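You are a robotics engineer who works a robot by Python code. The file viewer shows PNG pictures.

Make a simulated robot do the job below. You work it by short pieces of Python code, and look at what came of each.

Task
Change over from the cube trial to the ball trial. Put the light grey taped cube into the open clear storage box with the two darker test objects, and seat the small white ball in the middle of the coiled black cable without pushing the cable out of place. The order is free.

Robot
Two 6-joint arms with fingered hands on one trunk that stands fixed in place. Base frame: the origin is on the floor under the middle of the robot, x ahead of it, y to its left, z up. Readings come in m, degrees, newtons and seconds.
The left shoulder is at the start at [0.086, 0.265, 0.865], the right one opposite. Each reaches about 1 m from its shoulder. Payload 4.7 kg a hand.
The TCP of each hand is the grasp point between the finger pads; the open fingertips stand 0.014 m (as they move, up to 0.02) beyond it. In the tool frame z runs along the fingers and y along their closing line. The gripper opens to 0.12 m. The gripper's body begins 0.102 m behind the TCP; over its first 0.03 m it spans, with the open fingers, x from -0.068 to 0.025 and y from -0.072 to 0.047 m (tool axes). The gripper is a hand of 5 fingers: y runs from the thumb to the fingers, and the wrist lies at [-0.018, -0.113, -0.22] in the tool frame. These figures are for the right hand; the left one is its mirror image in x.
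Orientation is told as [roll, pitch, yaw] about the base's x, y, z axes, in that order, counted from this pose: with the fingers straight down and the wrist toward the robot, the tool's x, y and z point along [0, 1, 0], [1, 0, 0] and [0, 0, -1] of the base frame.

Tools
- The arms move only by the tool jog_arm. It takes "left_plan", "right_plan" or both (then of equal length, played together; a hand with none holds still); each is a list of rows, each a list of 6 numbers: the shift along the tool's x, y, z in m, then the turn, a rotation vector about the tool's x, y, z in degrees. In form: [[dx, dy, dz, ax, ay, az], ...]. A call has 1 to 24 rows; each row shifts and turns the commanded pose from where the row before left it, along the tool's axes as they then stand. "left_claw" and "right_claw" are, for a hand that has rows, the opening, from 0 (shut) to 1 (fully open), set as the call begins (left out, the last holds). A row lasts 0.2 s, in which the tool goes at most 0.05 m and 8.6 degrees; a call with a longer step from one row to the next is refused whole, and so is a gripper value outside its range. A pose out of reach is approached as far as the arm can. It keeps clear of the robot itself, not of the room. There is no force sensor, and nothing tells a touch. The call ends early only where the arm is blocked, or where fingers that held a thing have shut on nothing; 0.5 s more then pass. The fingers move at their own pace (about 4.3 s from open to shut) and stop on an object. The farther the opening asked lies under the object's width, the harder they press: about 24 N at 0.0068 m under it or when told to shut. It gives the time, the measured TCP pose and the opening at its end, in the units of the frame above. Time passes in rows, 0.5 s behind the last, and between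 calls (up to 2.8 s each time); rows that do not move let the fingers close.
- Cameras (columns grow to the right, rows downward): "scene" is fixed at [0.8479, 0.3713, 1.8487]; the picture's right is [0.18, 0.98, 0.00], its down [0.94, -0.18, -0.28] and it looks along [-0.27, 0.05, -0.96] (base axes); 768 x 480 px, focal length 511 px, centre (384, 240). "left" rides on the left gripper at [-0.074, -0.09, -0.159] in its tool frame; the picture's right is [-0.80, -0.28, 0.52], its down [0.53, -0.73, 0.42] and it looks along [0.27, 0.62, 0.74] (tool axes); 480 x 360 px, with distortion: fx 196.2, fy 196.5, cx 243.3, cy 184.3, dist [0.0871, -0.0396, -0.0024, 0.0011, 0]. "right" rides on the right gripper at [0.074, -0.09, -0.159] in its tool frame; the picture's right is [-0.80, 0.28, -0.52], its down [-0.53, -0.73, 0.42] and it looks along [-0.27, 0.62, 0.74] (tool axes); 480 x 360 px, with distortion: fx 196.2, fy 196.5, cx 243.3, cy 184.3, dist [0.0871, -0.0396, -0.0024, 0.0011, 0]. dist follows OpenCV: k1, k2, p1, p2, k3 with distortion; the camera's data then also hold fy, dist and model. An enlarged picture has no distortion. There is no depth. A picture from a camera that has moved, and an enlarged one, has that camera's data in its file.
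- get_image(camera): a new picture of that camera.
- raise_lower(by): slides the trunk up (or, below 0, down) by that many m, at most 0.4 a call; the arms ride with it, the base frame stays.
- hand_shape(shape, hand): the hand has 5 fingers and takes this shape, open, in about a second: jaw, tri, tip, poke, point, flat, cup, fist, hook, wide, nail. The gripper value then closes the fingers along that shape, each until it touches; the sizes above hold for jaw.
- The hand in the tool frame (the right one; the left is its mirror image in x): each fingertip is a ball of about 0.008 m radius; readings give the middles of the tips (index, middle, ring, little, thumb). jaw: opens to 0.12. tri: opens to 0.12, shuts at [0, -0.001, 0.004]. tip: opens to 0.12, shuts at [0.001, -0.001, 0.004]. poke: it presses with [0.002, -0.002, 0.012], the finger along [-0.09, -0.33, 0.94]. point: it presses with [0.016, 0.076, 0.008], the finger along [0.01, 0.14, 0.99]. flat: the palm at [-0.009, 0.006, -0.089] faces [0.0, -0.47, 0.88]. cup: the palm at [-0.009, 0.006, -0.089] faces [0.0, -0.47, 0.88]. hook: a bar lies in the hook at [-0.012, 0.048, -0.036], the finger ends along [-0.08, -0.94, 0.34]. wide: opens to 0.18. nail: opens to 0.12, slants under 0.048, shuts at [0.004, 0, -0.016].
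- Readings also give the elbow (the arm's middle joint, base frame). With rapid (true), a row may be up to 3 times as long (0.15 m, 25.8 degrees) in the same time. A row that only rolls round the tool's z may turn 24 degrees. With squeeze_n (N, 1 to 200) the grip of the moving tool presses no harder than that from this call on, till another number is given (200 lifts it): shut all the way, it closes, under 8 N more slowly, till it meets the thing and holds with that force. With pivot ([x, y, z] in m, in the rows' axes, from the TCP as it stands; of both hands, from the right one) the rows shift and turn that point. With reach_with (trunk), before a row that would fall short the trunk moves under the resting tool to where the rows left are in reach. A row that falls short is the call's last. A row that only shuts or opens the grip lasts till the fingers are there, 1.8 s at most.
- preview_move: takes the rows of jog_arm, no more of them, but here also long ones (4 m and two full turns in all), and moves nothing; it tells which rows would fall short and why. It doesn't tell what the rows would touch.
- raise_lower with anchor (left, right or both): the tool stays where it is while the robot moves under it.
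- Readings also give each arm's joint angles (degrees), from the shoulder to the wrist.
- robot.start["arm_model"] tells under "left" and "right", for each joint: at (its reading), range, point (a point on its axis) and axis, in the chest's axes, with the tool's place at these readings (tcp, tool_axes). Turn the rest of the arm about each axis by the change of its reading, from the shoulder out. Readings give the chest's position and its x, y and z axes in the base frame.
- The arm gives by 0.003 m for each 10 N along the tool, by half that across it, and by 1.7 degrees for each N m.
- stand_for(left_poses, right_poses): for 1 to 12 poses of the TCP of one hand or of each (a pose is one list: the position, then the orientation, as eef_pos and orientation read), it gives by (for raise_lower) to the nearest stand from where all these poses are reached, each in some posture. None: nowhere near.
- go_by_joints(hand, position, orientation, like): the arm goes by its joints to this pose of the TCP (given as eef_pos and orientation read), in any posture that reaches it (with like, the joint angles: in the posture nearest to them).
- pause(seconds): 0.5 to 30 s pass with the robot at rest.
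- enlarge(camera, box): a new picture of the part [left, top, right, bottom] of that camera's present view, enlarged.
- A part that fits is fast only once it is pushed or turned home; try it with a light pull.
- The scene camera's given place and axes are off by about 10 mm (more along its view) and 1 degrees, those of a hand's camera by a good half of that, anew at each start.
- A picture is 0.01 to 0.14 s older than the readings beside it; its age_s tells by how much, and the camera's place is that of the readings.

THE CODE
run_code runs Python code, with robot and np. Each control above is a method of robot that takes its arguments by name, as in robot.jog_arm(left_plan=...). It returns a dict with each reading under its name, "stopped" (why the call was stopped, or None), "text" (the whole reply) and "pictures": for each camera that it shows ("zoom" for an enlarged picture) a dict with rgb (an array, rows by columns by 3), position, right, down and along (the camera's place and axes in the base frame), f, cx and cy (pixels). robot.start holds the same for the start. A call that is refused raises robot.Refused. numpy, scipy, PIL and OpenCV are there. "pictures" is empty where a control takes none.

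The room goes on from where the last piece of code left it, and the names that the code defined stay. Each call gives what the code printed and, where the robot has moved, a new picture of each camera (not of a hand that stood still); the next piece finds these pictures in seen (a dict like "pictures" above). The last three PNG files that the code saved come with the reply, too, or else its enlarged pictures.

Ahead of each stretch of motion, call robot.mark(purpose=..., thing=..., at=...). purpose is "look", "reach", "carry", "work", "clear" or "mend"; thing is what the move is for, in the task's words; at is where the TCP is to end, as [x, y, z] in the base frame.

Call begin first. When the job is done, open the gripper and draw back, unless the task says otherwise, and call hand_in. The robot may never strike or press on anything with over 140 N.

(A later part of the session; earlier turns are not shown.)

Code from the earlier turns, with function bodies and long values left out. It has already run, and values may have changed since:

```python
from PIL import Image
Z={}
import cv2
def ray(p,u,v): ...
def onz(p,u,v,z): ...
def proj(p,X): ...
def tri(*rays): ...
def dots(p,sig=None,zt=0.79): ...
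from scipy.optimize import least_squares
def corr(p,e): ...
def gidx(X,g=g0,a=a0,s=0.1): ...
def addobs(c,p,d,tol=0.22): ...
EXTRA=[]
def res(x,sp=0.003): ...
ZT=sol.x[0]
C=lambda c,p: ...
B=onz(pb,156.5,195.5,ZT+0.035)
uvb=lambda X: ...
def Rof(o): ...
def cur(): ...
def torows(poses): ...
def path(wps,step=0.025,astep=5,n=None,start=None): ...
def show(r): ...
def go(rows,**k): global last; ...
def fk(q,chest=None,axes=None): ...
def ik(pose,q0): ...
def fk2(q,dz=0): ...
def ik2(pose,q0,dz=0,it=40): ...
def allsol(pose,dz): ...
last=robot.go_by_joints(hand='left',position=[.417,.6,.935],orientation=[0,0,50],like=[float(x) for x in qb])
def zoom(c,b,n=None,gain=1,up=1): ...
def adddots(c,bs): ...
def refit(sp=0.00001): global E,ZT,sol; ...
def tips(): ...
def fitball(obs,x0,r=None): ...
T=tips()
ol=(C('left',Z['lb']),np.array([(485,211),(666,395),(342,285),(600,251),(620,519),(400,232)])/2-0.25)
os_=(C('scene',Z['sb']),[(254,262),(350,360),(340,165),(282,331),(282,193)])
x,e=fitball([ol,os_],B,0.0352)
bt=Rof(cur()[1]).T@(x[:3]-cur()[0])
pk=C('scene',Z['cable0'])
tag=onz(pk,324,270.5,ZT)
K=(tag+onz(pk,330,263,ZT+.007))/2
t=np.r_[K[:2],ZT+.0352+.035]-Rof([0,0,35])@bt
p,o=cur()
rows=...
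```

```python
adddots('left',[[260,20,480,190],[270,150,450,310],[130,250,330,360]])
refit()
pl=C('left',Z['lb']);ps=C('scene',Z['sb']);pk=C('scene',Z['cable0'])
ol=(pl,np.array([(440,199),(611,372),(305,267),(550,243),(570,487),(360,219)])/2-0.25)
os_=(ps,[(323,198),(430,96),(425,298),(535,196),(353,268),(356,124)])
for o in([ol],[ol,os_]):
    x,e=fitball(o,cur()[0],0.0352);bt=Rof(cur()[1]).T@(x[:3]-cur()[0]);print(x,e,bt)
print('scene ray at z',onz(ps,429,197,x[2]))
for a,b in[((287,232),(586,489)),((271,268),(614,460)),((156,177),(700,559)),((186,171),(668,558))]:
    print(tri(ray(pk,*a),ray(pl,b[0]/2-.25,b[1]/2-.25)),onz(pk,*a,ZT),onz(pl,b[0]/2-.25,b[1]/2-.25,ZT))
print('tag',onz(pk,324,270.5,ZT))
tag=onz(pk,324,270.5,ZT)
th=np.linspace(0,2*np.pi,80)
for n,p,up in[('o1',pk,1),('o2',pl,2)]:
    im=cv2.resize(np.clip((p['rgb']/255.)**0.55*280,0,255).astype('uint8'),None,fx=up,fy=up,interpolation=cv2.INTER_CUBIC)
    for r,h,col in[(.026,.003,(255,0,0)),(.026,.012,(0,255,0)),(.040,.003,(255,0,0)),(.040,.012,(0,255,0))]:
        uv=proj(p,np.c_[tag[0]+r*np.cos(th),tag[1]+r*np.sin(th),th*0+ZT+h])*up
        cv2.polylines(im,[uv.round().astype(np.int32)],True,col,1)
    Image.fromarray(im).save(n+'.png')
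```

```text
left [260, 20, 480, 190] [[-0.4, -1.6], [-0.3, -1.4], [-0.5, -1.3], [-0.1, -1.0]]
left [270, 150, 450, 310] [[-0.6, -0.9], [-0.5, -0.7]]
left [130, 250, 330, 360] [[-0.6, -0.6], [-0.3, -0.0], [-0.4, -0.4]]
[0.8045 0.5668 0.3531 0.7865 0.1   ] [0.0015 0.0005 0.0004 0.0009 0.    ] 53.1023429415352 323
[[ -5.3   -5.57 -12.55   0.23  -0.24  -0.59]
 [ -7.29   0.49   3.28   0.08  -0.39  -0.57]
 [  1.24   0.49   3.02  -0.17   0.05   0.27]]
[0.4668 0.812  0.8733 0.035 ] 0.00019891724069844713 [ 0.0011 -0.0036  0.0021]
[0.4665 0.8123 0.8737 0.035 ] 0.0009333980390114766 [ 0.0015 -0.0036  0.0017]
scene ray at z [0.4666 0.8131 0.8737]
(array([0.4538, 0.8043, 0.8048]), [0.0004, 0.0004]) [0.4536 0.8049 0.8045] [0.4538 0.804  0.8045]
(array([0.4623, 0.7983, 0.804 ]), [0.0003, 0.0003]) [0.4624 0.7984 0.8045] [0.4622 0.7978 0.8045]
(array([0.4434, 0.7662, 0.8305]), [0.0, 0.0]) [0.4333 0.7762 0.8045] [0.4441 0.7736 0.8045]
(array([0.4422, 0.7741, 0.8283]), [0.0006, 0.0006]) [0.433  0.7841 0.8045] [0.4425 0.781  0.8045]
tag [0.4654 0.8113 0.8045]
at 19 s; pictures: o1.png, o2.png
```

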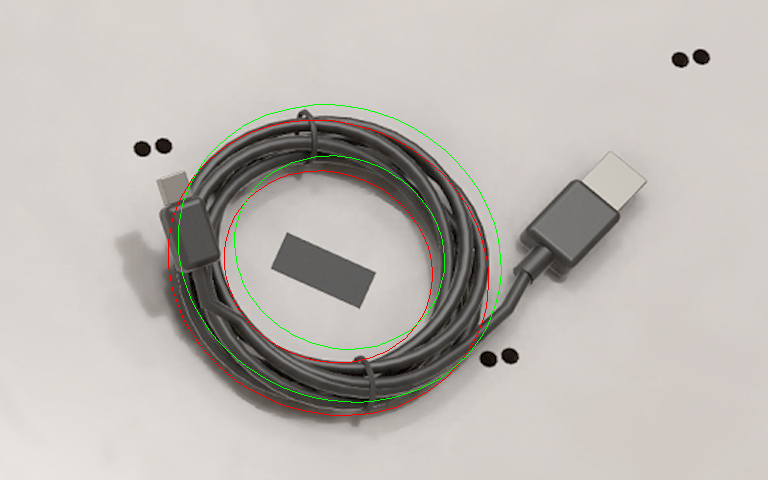

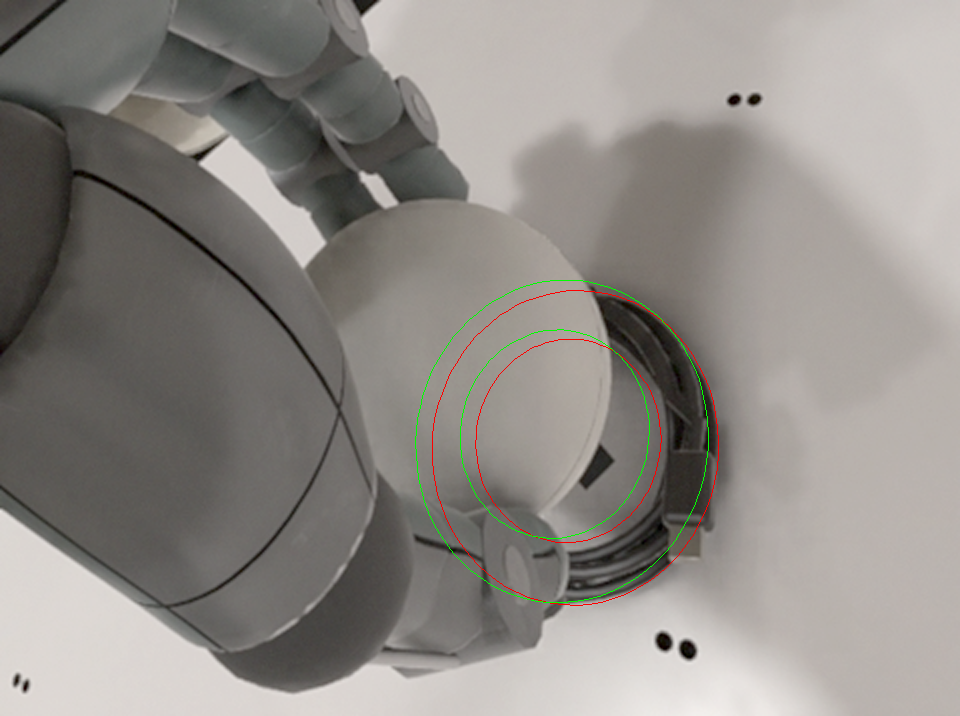

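```python
p,o=cur();t=p+np.array([.4655,.8110,.8404])-np.array([.4666,.8123,.8736])
robot.mark(purpose='carry',thing='small white ball',at=[float(v) for v in t])
go(path([[*t,*o]],n=7))
zoom('left',[180,150,340,310],'lb',1.8,2);zoom('scene',[522,150,594,204],'sb',1.8);
```

```text
{'stopped': None, 'time': 21.2, 'left_eef_pos': [0.4681, 0.8123, 0.842], 'left_orientation': [-0.1, 0.3, 35.0], 'left_finger_gap': 0.0608, 'left_shape': 'tri', 'left_fingertips': [[-0.0106, 0.0356, 0.005], [0.009, 0.036, 0.005], [0.0296, -0.0051, -0.078], [0.044, -0.0067, -0.084], [-0.0007, -0.0454, 0.0037]], 'left_joint angles': [-11.0, 74.4, 0.0, 84.1, 54.4, -45.9, 36.5], 'left_elbow': [0.0532, 0.678, 1.1432], "left joints allow a turn about the tool's z of": [80.0, -110.0], 'chest position': [0.0049, 0.004, 1.2589]}
at 21 s; pictures: scene, left, lb.png, sb.png
```

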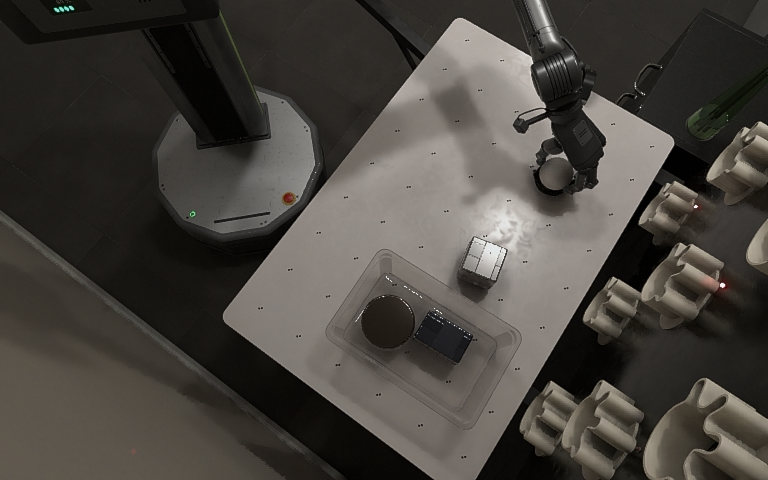

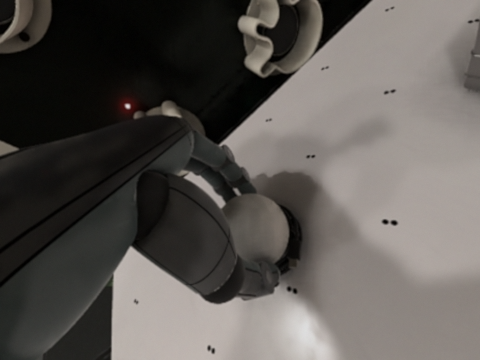

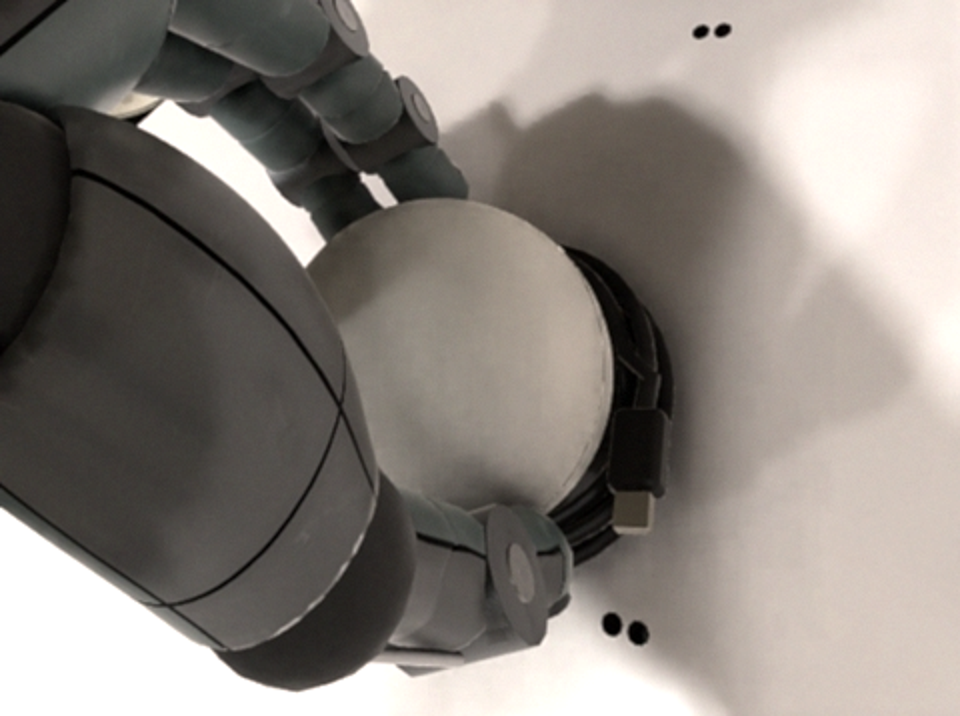

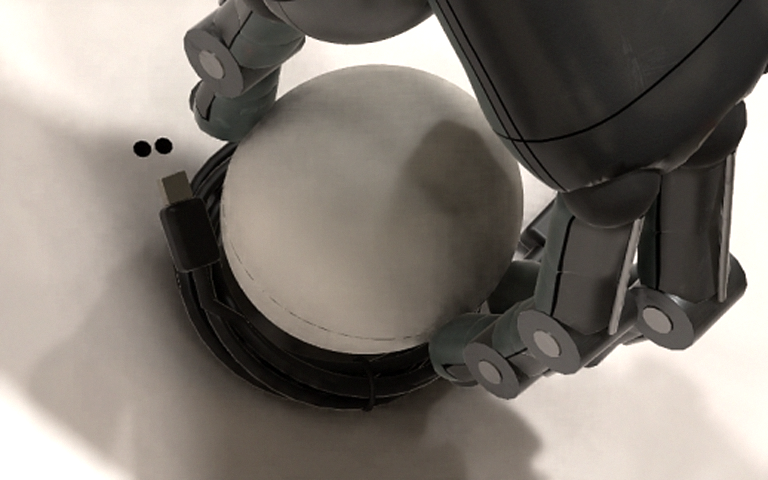

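```python
def gam(n,g=0.6,up=1,k=300):
    p=Z[n];im=cv2.resize(np.clip((p['rgb']/255.)**g*k,0,255).astype('uint8'),None,fx=up,fy=up,interpolation=cv2.INTER_CUBIC);Image.fromarray(im).save(n+'.png');return im
zoom('scene',[400,325,515,430],'gap',2.2,2);zoom('scene',[445,228,525,295],'cube2',1.2,2);zoom('right',[0,145,90,235],'rg',2,2);
```

```text
at 21 s; pictures: gap.png, cube2.png, rg.png
```

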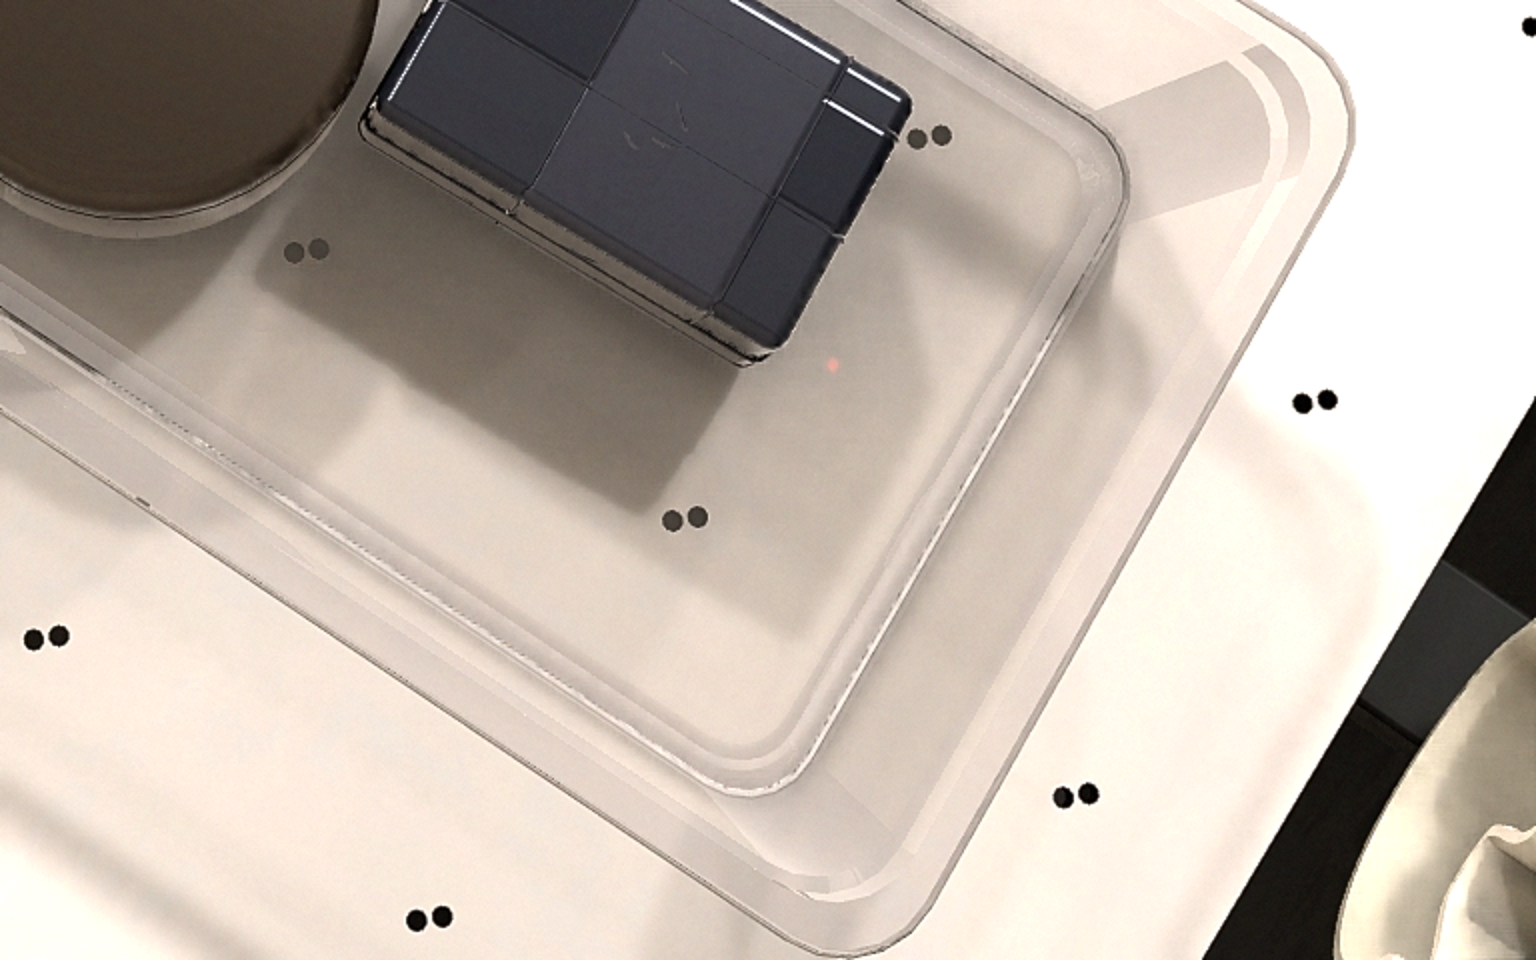

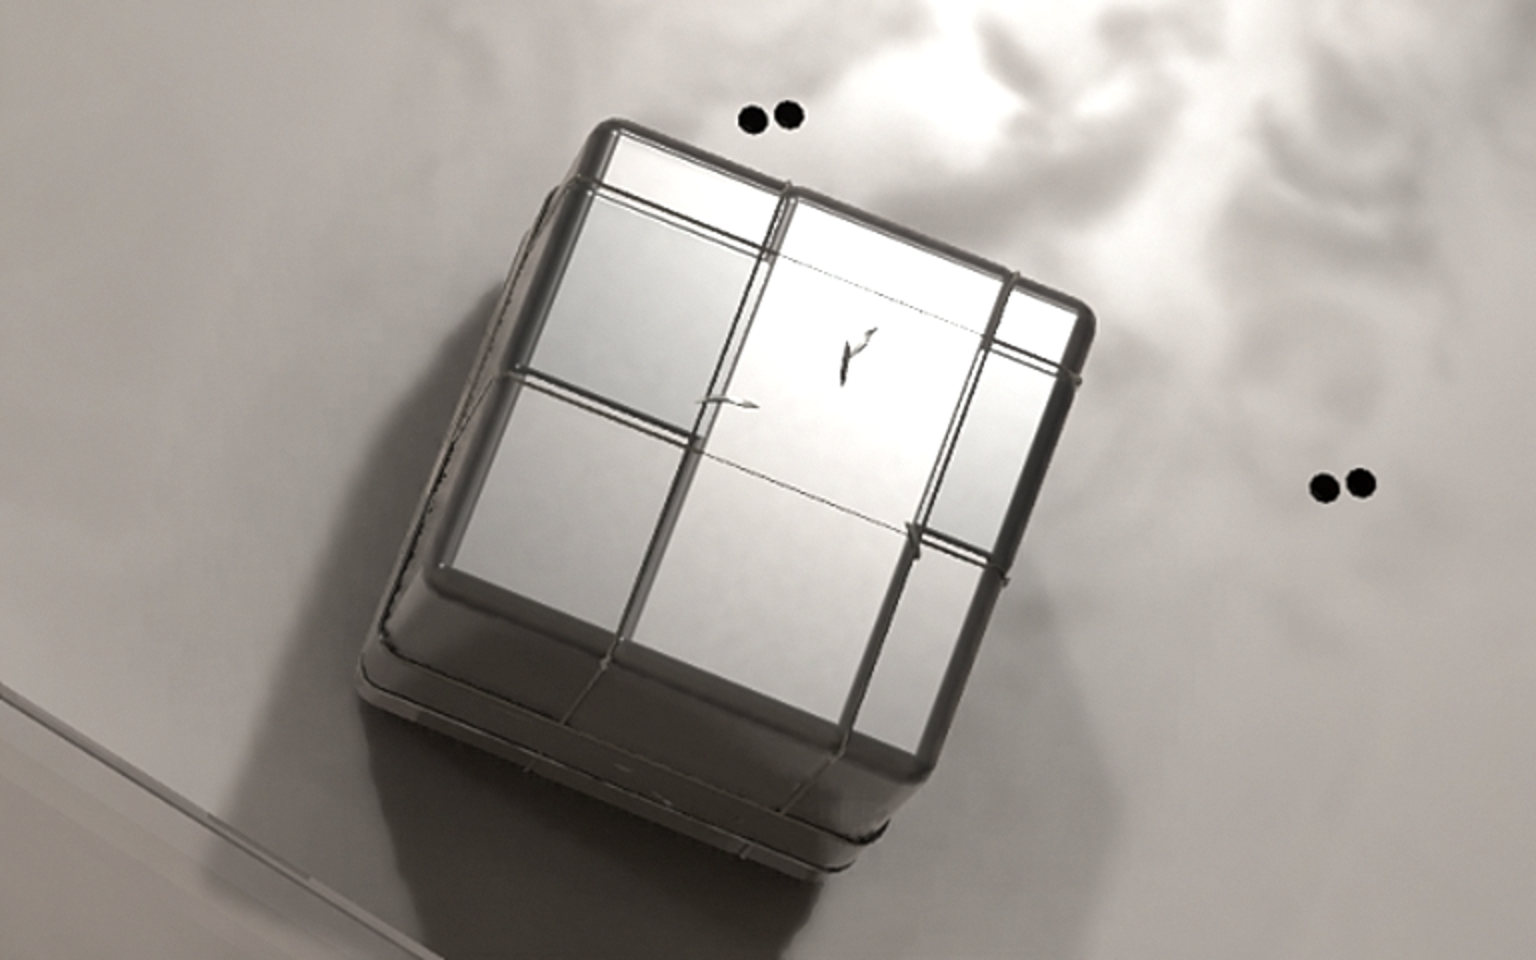

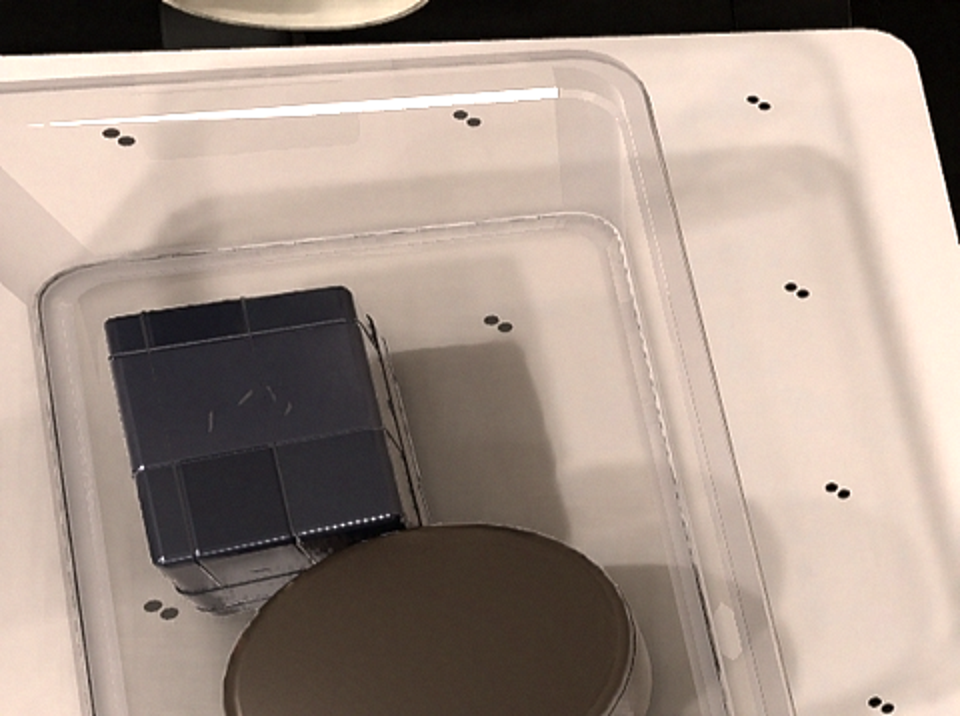

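```python
pg=C('scene',Z['gap']);pc=C('scene',Z['cube2']);pr=C('right',Z['rg'])
h2=lambda uv:(uv[0]/2-.25,uv[1]/2-.25)
def line(p,a,b,z):
    A=onz(p,*h2(a),z)[:2];Bq=onz(p,*h2(b),z)[:2];return A,Bq,round(float(np.degrees(np.arctan2(*(Bq-A)[::-1]))),1)
Ls=[line(pc,a,b,ZT+.072) for a,b in[((640,122),(1070,294)),((1091,345),(940,755)),((900,779),(445,597)),((430,555),(590,145))]]
for l in Ls: print(l)
def isect(l,m):
    t=np.linalg.solve(np.c_[l[1]-l[0],m[0]-m[1]],m[0]-l[0]);return l[0]+t[0]*(l[1]-l[0])
cs=np.array([isect(Ls[i-1],Ls[i]) for i in range(4)]);CC=cs.mean(0);print(cs,CC,np.linalg.norm(cs-np.roll(cs,1,0),axis=1))
print('blue top',tri(ray(pg,*h2((588,82))),ray(pr,*h2((277,447)))),tri(ray(pg,*h2((778,196))),ray(pr,*h2((248,335)))))
print('rim corner',tri(ray(pg,*h2((868,956))),ray(pr,*h2((628,66)))))
for n,a,b,z in[('blue side',(380,150),(730,360),.01),('blue end',(900,135),(790,335),.05),('floor outer',(100,378),(700,780),.002),('floor inner?',(330,490),(700,735),.003),('floor end',(1100,255),(810,760),.002),('rim',(0,408),(800,940),.092),('rim in',(0,365),(790,890),.092),('rim end',(1340,185),(935,905),.092),('floor far',(895,0),(1085,110),.002)]:
    l=line(pg,a,b,ZT+z);print(n,uvb(l[0]),uvb(l[1]),l[2])
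for n,a,b,z in[('floor outer',(623,258),(700,560),.002),('floor inner?',(600,260),(697,700),.003),('rim',(652,115),(790,700),.092),('blue side',(388,350),(425,520),.01),('floor far',(38,320),(80,700),.002)]:
    l=line(pr,a,b,ZT+z);print('R',n,uvb(l[0]),uvb(l[1]),l[2])
```

```text
(array([0.5831, 0.5996]), array([0.618 , 0.6531]), 56.9)
(array([0.6257, 0.6542]), array([0.6788, 0.6198]), -32.9)
(array([0.6811, 0.6137]), array([0.6453, 0.5578]), -122.6)
(array([0.6391, 0.557 ]), array([0.5852, 0.5919]), 147.1)
[[0.5802 0.5951]
 [0.6208 0.6574]
 [0.6832 0.617 ]
 [0.6431 0.5544]] [0.6318 0.606 ] [0.0749 0.0743 0.0743 0.0743]
blue top (array([0.76  , 0.4846, 0.8704]), [0.0006, 0.0006]) (array([0.7895, 0.5192, 0.8705]), [0.0002, 0.0002])
rim corner (array([0.9365, 0.5007, 0.8966]), [0.0012, 0.0012])
blue side [-0.0076  0.0087] [0.0804 0.0061] 49.2
blue end [ 0.084 -0.049] [ 0.0851 -0.0006] -41.2
floor outer [-0.0336  0.083 ] [0.1199 0.0844] 47.0
floor inner? [0.0214 0.0761] [0.1152 0.0765] 47.2
floor end [ 0.1386 -0.0583] [0.1378 0.0682] -42.9
rim [-0.0452  0.1021] [0.1404 0.1027] 47.3
rim in [-0.0497  0.095 ] [0.1342 0.0958] 47.3
rim end [ 0.1604 -0.0813] [0.1594 0.083 ] -42.9
floor far [ 0.0725 -0.0826] [ 0.1204 -0.0842] 49.4
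R floor outer [0.1118 0.0833] [-0.0329  0.0847] -131.9
R floor inner? [0.1117 0.0757] [-0.0919  0.0736] -133.1
R rim [0.129 0.104] [-0.125   0.1017] -133.0
R blue side [0.08   0.0069] [0.0052 0.0077] -131.9
R floor far [ 0.1165 -0.0832] [-0.034  -0.0865] -133.8
at 21 s; pictures: none, as the robot has not moved
```

```python
p,o=cur()
robot.mark(purpose='clear',thing='small white ball',at=[float(p[0]),float(p[1]),.91])
go([[0]*6]*3,left_claw=0.85)
yc=57.2;g=np.r_[CC,ZT+.0743-.013]+Rof([0,0,yc])@[0,.002,0]
robot.mark(purpose='reach',thing='light grey taped cube',at=[float(v) for v in g])
p,o=cur()
rows=path([[p[0],p[1],.885,0,0,35],[p[0]+.015,p[1]-.018,.92,0,0,37],[.55,.71,.945,0,0,47],[g[0]-.008,g[1]+.01,.935,0,0,56],[g[0],g[1],.91,0,0,yc]],step=0.022)
t=robot.preview_move(left_plan=rows)['text'];print(t)
if last['left_finger_gap']>0.09 and 'every row' in t: go(rows)
zoom('left',[170,140,350,330],'lb',1.6,2);zoom('scene',[522,150,594,204],'sb',1.5);zoom('scene',[440,205,540,300],'sc',1.5);
```

```text
{'stopped': None, 'time': 23.2, 'left_eef_pos': [0.468, 0.8123, 0.842], 'left_orientation': [-0.1, 0.3, 35.0], 'left_finger_gap': 0.103, 'left_shape': 'tri', 'left_fingertips': [[-0.0109, 0.0593, 0.0055], [0.0098, 0.059, 0.0052], [0.0298, -0.0091, -0.0657], [0.043, -0.0103, -0.0736], [0.0, -0.0598, 0.0035]], 'left_joint angles': [-11.0, 74.4, 0.0, 84.1, 54.4, -45.9, 36.5], 'left_elbow': [0.0532, 0.678, 1.1432], "left joints allow a turn about the tool's z of": [80.0, -110.0], 'chest position': [0.0049, 0.0039, 1.2589]}
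every row is in reach
left fingertips at the last pose, as now bent (base frame): [[0.674, 0.651, 0.906], [0.656, 0.662, 0.906], [0.602, 0.616, 0.976], [0.591, 0.622, 0.984], [0.6, 0.557, 0.906]]
{'stopped': None, 'time': 27.8, 'left_eef_pos': [0.6335, 0.608, 0.9117], 'left_orientation': [0.0, -0.1, 57.2], 'left_finger_gap': 0.103, 'left_shape': 'tri', 'left_fingertips': [[-0.0109, 0.0593, 0.0055], [0.0099, 0.0592, 0.0053], [0.0298, -0.0091, -0.0657], [0.043, -0.0103, -0.0736], [0.0, -0.0598, 0.0035]], 'left_joint angles': [22.9, 46.5, 0.0, 97.7, 14.9, -100.2, 58.9], 'left_elbow': [0.2548, 0.5655, 1.0055], "left joints allow a turn about the tool's z of": [160.0, -30.0], 'chest position': [0.005, 0.0028, 1.2587]}
at 28 s; pictures: scene, left, lb.png, sb.png, sc.png
```

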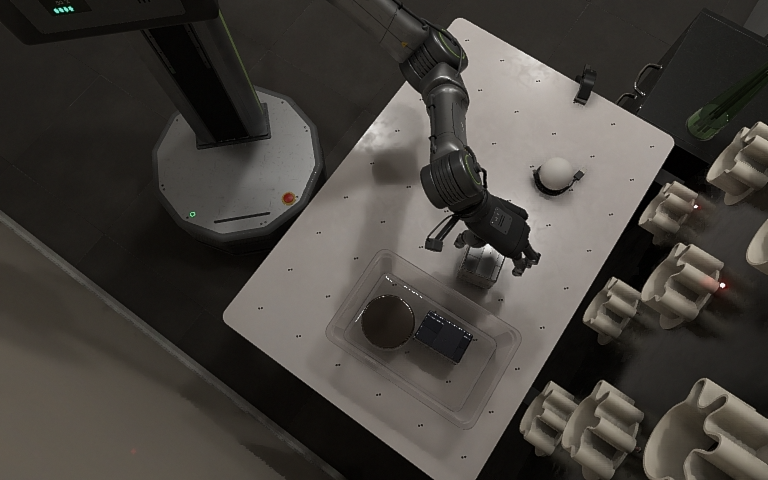

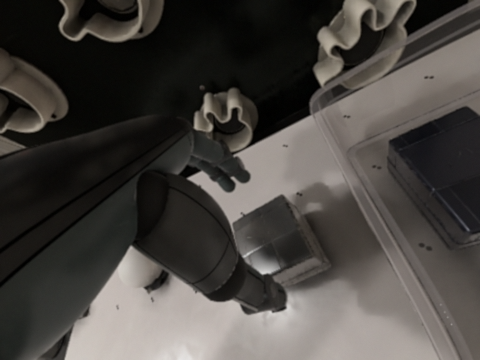

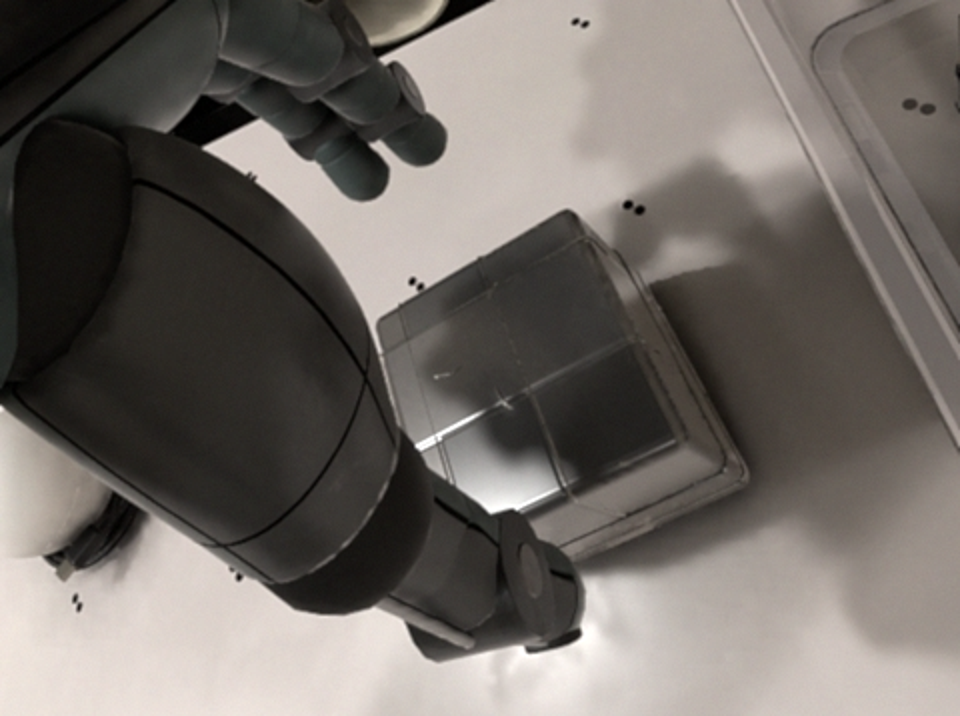

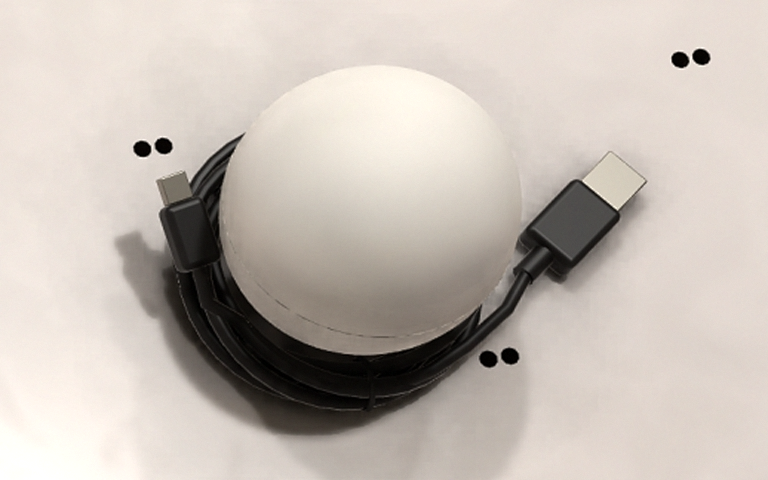

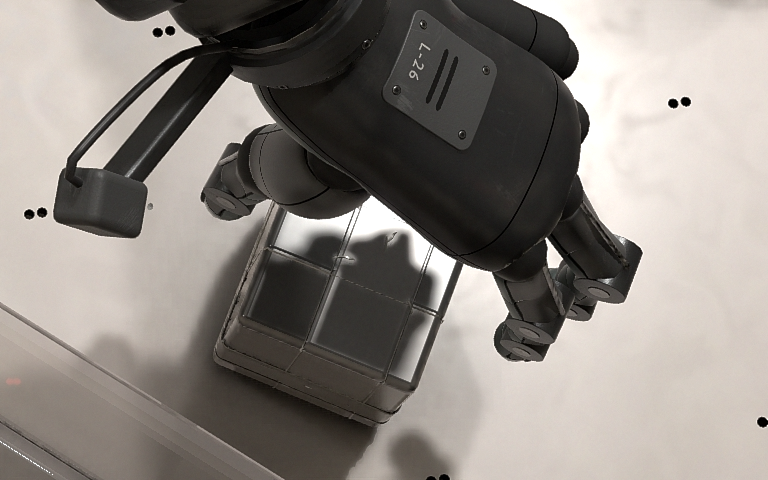

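```python
SC=0.0745
def drawcube(im,p,c,R,up,col=(0,255,0),s=SC):
    import itertools
    Vv=np.array(list(itertools.product([-1,1],repeat=3)))
    uv=(proj(p,c+(Vv*np.array(s)/2)@R.T)+.5)*up-.5
    for i in range(8):
        for j in range(i):
            if np.abs(Vv[i]-Vv[j]).sum()==2: cv2.line(im,tuple(int(round(v)) for v in uv[i]),tuple(int(round(v)) for v in uv[j]),col,1)
adddots('left',[[240,120,360,230],[90,260,300,360]]);refit()
im=gam('lb',up=2);drawcube(im,C('left',Z['lb']),np.r_[CC,ZT+SC/2],Rof([0,0,yc]),2);Image.fromarray(im).save('lb.png')
zoom('left',[300,70,440,200],'lw',2.2,2);zoom('left',[350,170,480,360],'lw2',2.2,2);
```

```text
left [240, 120, 360, 230] [[-0.3, 1.0]]
left [90, 260, 300, 360] [[0.3, 2.7], [0.4, 3.8], [0.2, 3.7], [0.1, 2.6], [0.2, 1.9], [0.1, 1.3]]
[0.8045 0.5665 0.353  0.7873 0.1   ] [0.0014 0.0005 0.0003 0.0008 0.    ] 62.60225128672198 337
[[ -5.16  -5.8  -12.45   0.23  -0.26  -0.64]
 [ -7.29   1.18   3.14   0.11  -0.39  -0.65]
 [  1.23   0.52   2.98  -0.15   0.03   0.23]]
at 28 s; pictures: lb.png, lw.png, lw2.png
```

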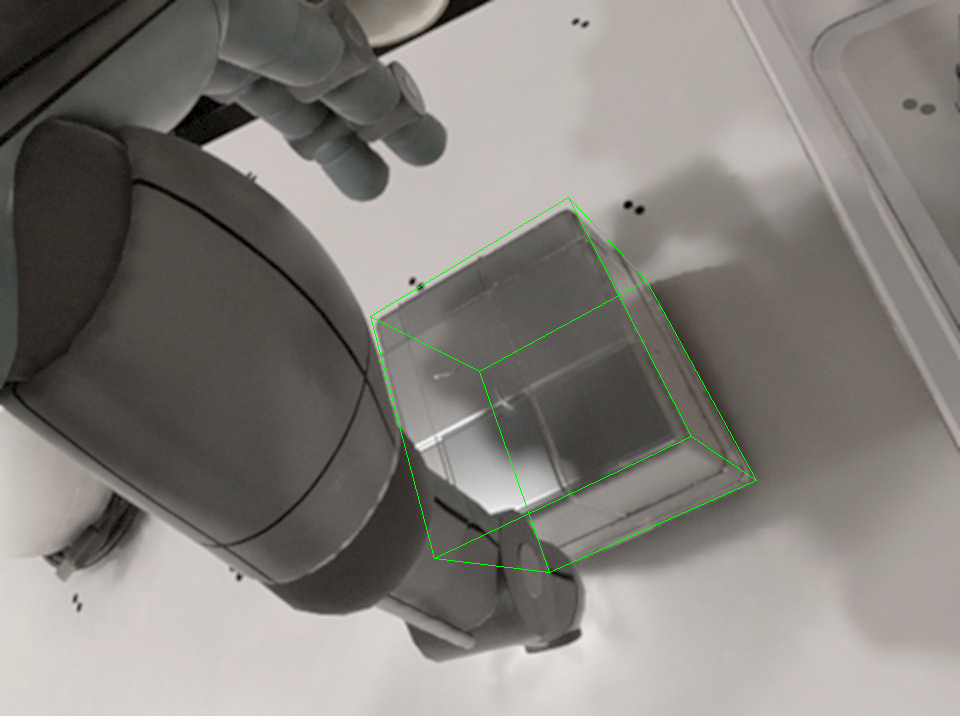

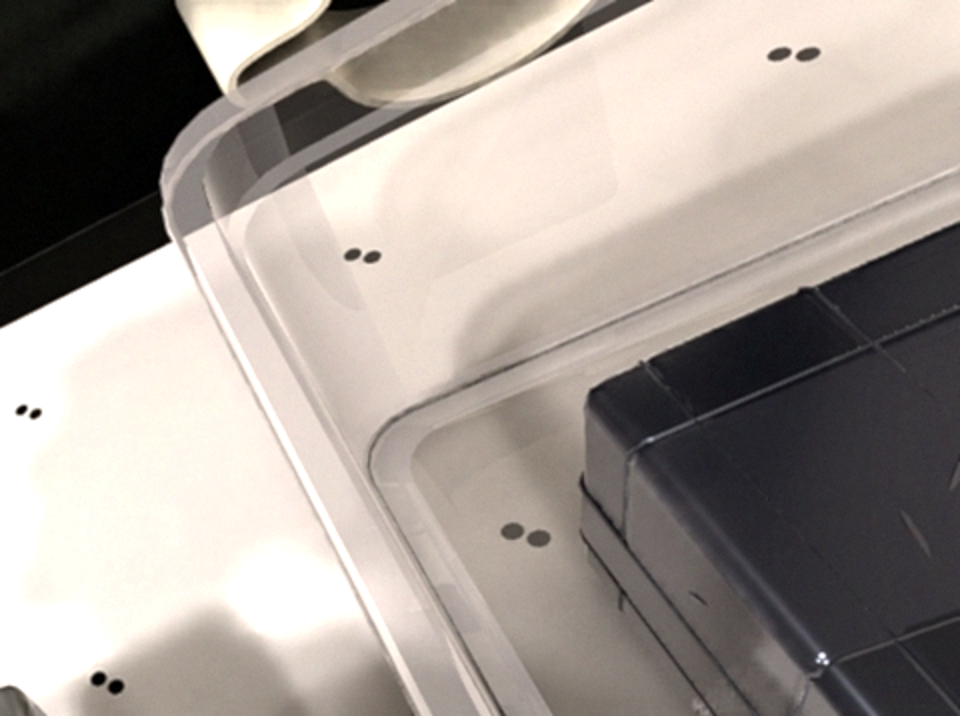

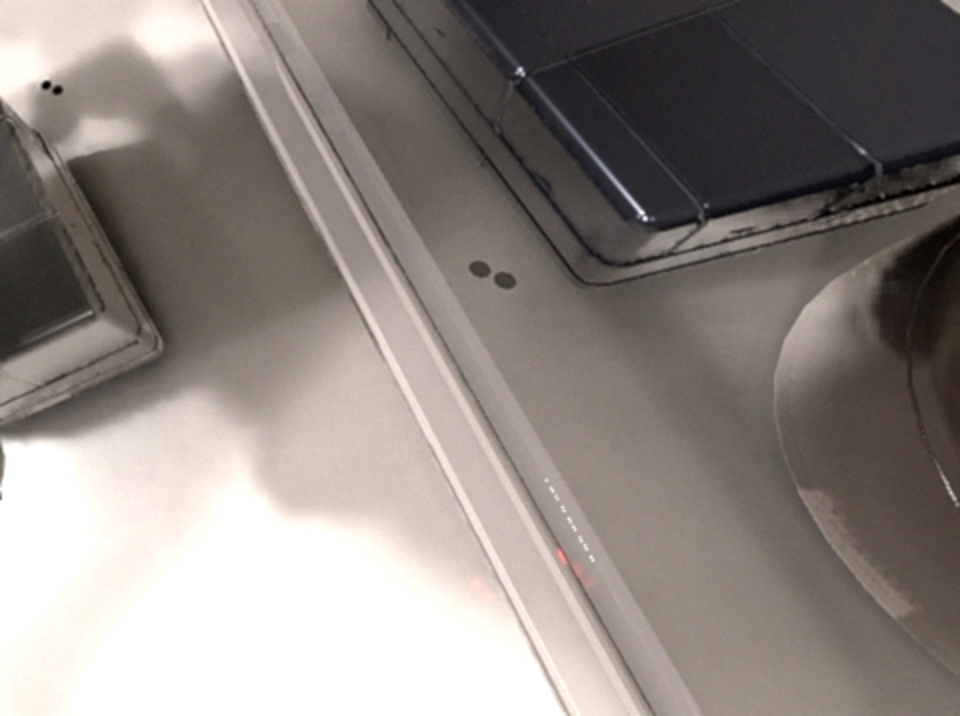

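```python
g=np.r_[CC,ZT+.0743-.013]+Rof([0,0,yc])@[0.0005,.0015,0]
robot.mark(purpose='reach',thing='light grey taped cube',at=[float(v) for v in g])
go(path([[*g,0,0,yc]],n=5),left_claw=0.76)
if not last['stopped']: go([[0]*6]*4,left_claw=0,squeeze_n=20)
zoom('left',[190,140,350,330],'lb',1.6,2);zoom('scene',[440,205,540,300],'sc',1.5);
```

```text
{'stopped': None, 'time': 29.2, 'left_eef_pos': [0.6312, 0.6062, 0.8644], 'left_orientation': [0.0, -0.1, 57.0], 'left_finger_gap': 0.0898, 'left_shape': 'tri', 'left_fingertips': [[-0.0093, 0.0547, 0.0052], [0.0103, 0.054, 0.0051], [0.0303, -0.0089, -0.0658], [0.043, -0.0103, -0.0736], [-0.0004, -0.0545, 0.0047]], 'left_joint angles': [20.4, 43.2, 0.0, 95.1, 11.4, -95.3, 58.6], 'left_elbow': [0.2417, 0.5472, 0.9805], "left joints allow a turn about the tool's z of": [150.0, -40.0], 'chest position': [0.0049, 0.0028, 1.2587]}
{'stopped': None, 'time': 33.7, 'left_eef_pos': [0.6311, 0.6061, 0.8642], 'left_orientation': [-0.1, -0.2, 57.1], 'left_finger_gap': 0.0, 'left_shape': 'tri', 'left_fingertips': [[-0.01, 0.004, 0.0053], [0.0101, 0.0044, 0.0043], [0.0285, -0.0065, -0.0728], [0.0429, -0.0085, -0.0797], [-0.0004, -0.0063, 0.004]], 'left_joint angles': [20.3, 43.2, 0.0, 95.0, 11.4, -95.2, 58.6], 'left_elbow': [0.2417, 0.5472, 0.9805], "left joints allow a turn about the tool's z of": [150.0, -40.0], 'chest position': [0.0049, 0.0028, 1.2587]}
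at 34 s; pictures: scene, left, lb.png, sc.png
```

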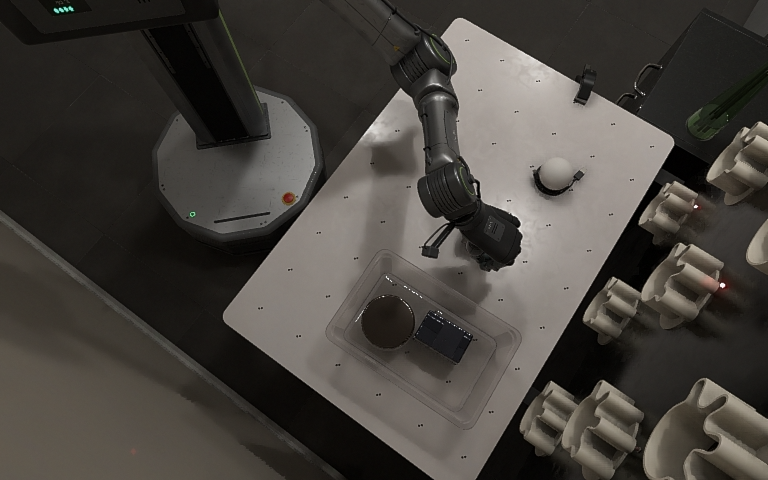

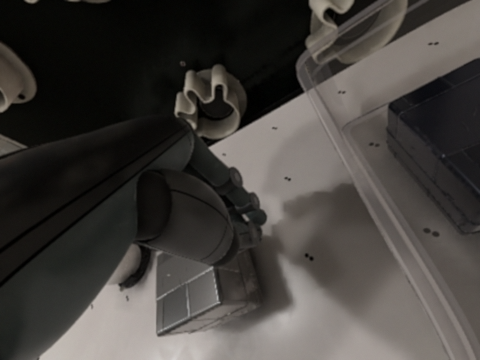

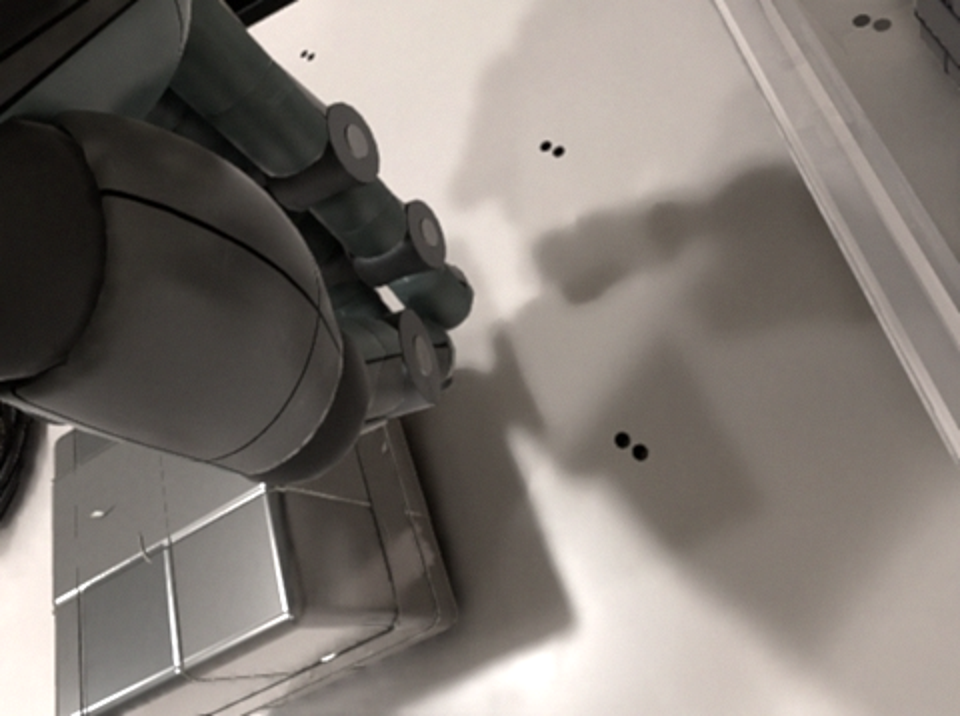

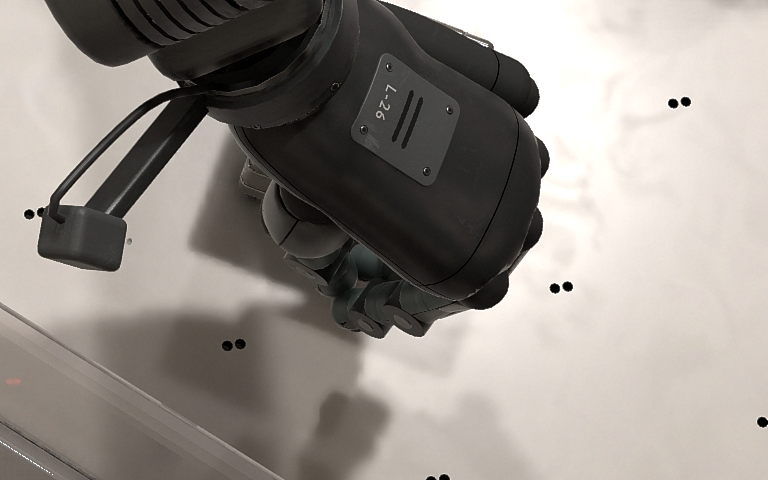

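```python
print(last['text'])
zoom('left',[130,220,290,350],'lb',1.6,2);zoom('scene',[430,190,540,290],'sc',2,2);
r=robot.get_image(camera='right');Image.fromarray(r['pictures']['right']['rgb']).save('r.png')
```

```text
time: 33.7
left_eef_pos: [0.6311, 0.6061, 0.8642]
left_orientation: [-0.1, -0.2, 57.1]
left_finger_gap: 0.0
left_shape: tri
left_fingertips: [[-0.01, 0.004, 0.0053], [0.0101, 0.0044, 0.0043], [0.0285, -0.0065, -0.0728], [0.0429, -0.0085, -0.0797], [-0.0004, -0.0063, 0.004]]
left_joint angles: [20.3, 43.2, 0.0, 95.0, 11.4, -95.2, 58.6]
left_elbow: [0.2417, 0.5472, 0.9805]
right_eef_pos: [0.706, 0.0815, 1.4968]
right_orientation: [-0.1, 0.2, 0.1]
right_finger_gap: 0.1196
right_shape: jaw
right_fingertips: [[0.0073, 0.0679, 0.0039], [-0.0133, 0.0682, 0.005], [-0.033, 0.069, -0.0001], [-0.0509, 0.0672, -0.0221], [-0.0001, -0.0688, 0.0031]]
right_joint angles: [117.2, 2.7, 0.0, 41.0, 11.7, -116.4, 30.3]
right_elbow: [0.4416, -0.0931, 1.4652]
left joints allow a turn about the tool's z of: [150.0, -40.0]
trunk travel left (down, up): [-0.736, 0.204]
chest position: [0.0049, 0.0028, 1.2587]
chest axes: [[1.0, 0.0, -0.0044], [0.0, 1.0, -0.0026], [0.0044, 0.0026, 1.0]]
at 34 s; pictures: lb.png, sc.png, r.png
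```

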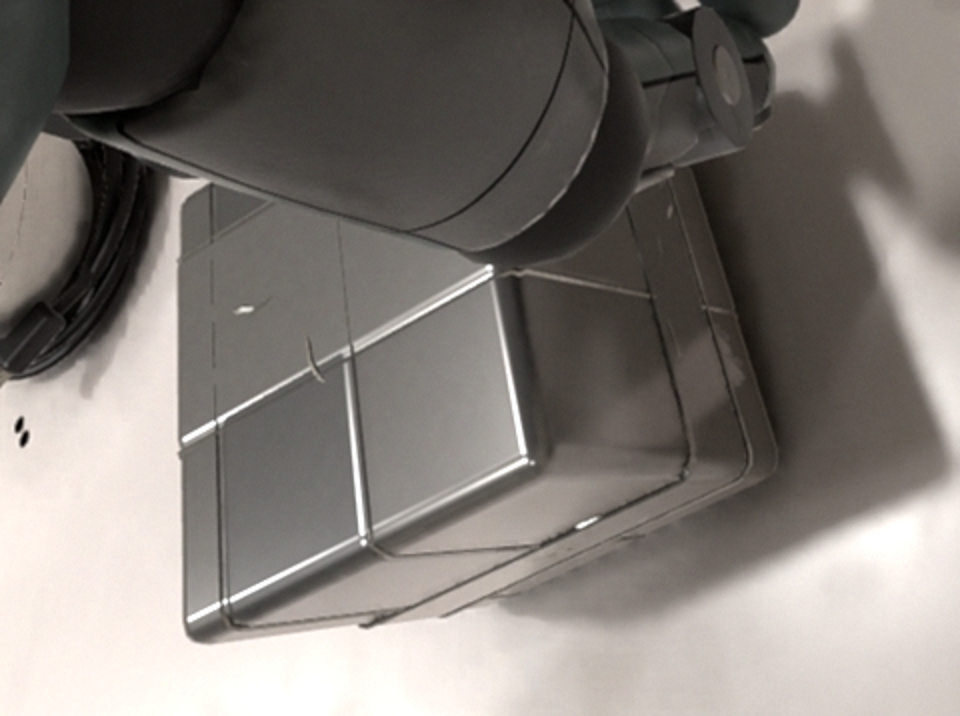

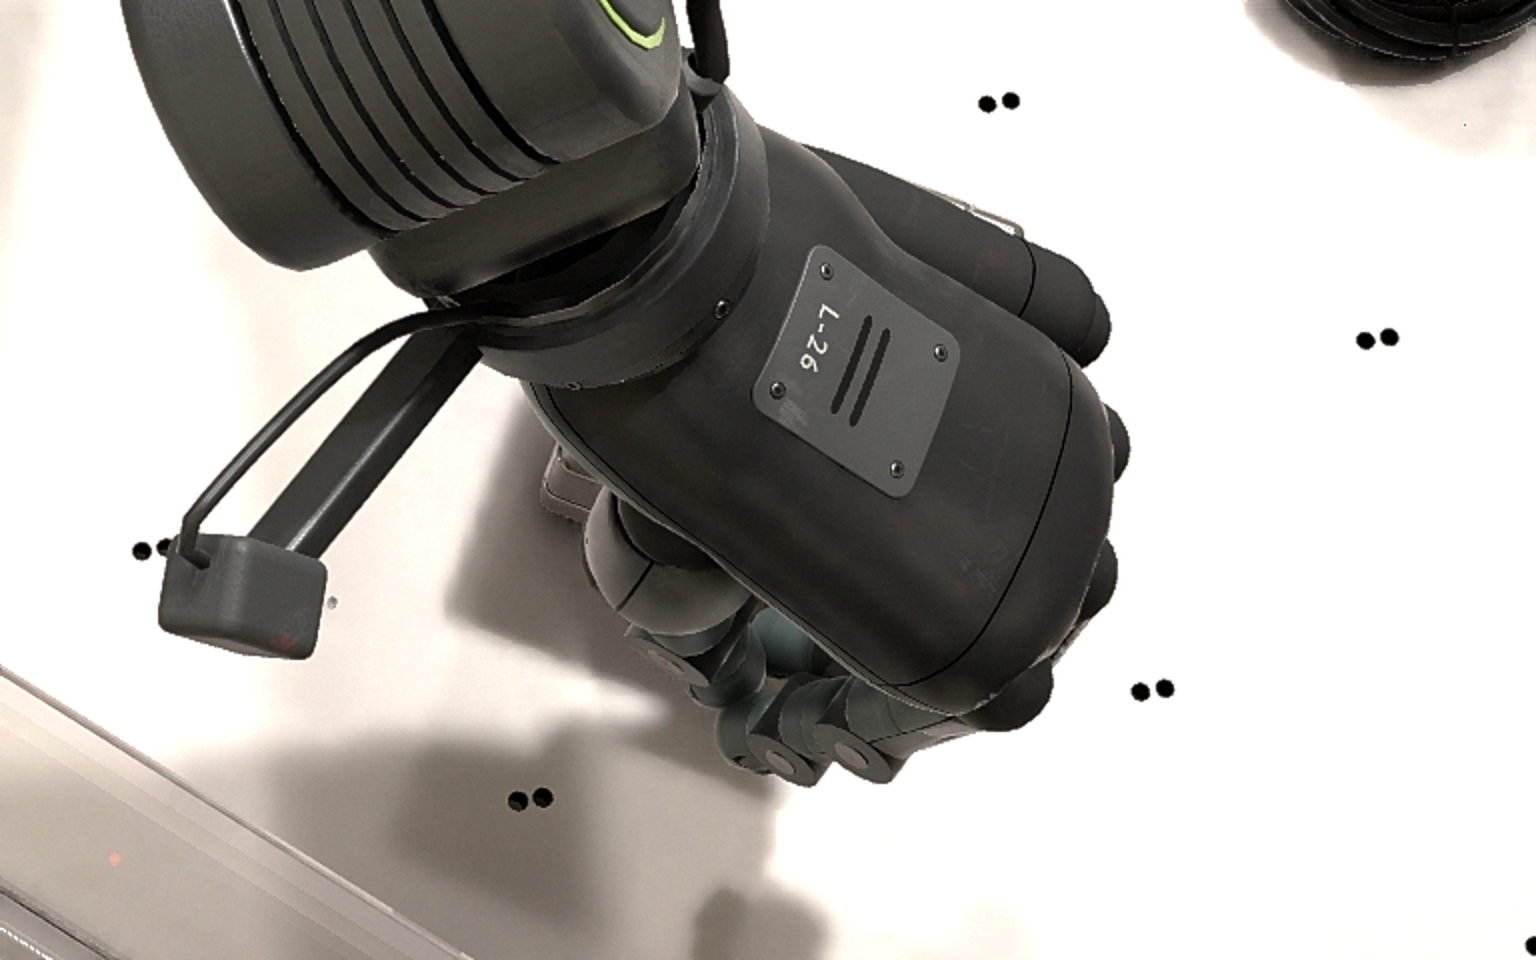

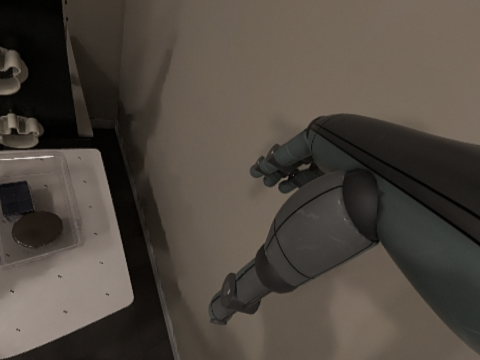

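```python
pc=C('scene',Z['cube2']);pl=C('left',Z['lb']);zt=ZT+.0745
Rc=Rof([0,0,yc]);ctop=np.r_[CC,zt]
FE=dict(x1=(697,445),x2=(770,255),y=(848,355),c1=(443,567),c2=(617,131),x3=(922,535),x4=(988,340))
FM={k:Rc.T@(onz(pc,*h2(v),zt)-ctop) for k,v in FE.items()};print(FM)
ob=dict(x1=(350,354),x2=(218,424),y=(244,310),c1=(525,460),c2=(187,622))
Pw=np.array([onz(pl,*h2(v),zt) for v in ob.values()]);Pm=np.array([FM[k] for k in ob])
s=least_squares(lambda x:((np.r_[x[:2],zt]+Pm@Rof([0,0,x[2]]).T)-Pw).ravel()*1000,[.58,.62,57]);print(s.x,s.fun.round(1))
p,o=cur();print('tool',Rof(o).T@(np.r_[s.x[:2],zt]-p))
C2=s.x.copy()
im=gam('lb',up=2);drawcube(im,pl,np.r_[s.x[:2],ZT+SC/2],Rof([0,0,s.x[2]]),2);Image.fromarray(im).save('lb.png')
im=gam('sc',up=1);drawcube(im,C('scene',Z['sc']),np.r_[s.x[:2],ZT+SC/2],Rof([0,0,s.x[2]]),1);Image.fromarray(im).save('sc.png')
```

```text
{'x1': array([-0.004 , -0.0089,  0.    ]), 'x2': array([ 0.0257, -0.0088,  0.    ]), 'y': array([0.0163, 0.006 , 0.    ]), 'c1': array([-0.0339, -0.0353,  0.    ]), 'c2': array([ 0.0344, -0.0347,  0.    ]), 'x3': array([-0.004,  0.024,  0.   ]), 'x4': array([0.0259, 0.0232, 0.    ])}
[ 0.5592  0.6326 58.7294] [-0.3  1.   0.  -0.2  0.   0.   1.  -2.   0.   0.1  0.8  0.  -0.7  0.2
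  0. ]
tool [ 0.0748 -0.0167 -0.015 ]
at 34 s; pictures: lb.png, sc.png
```

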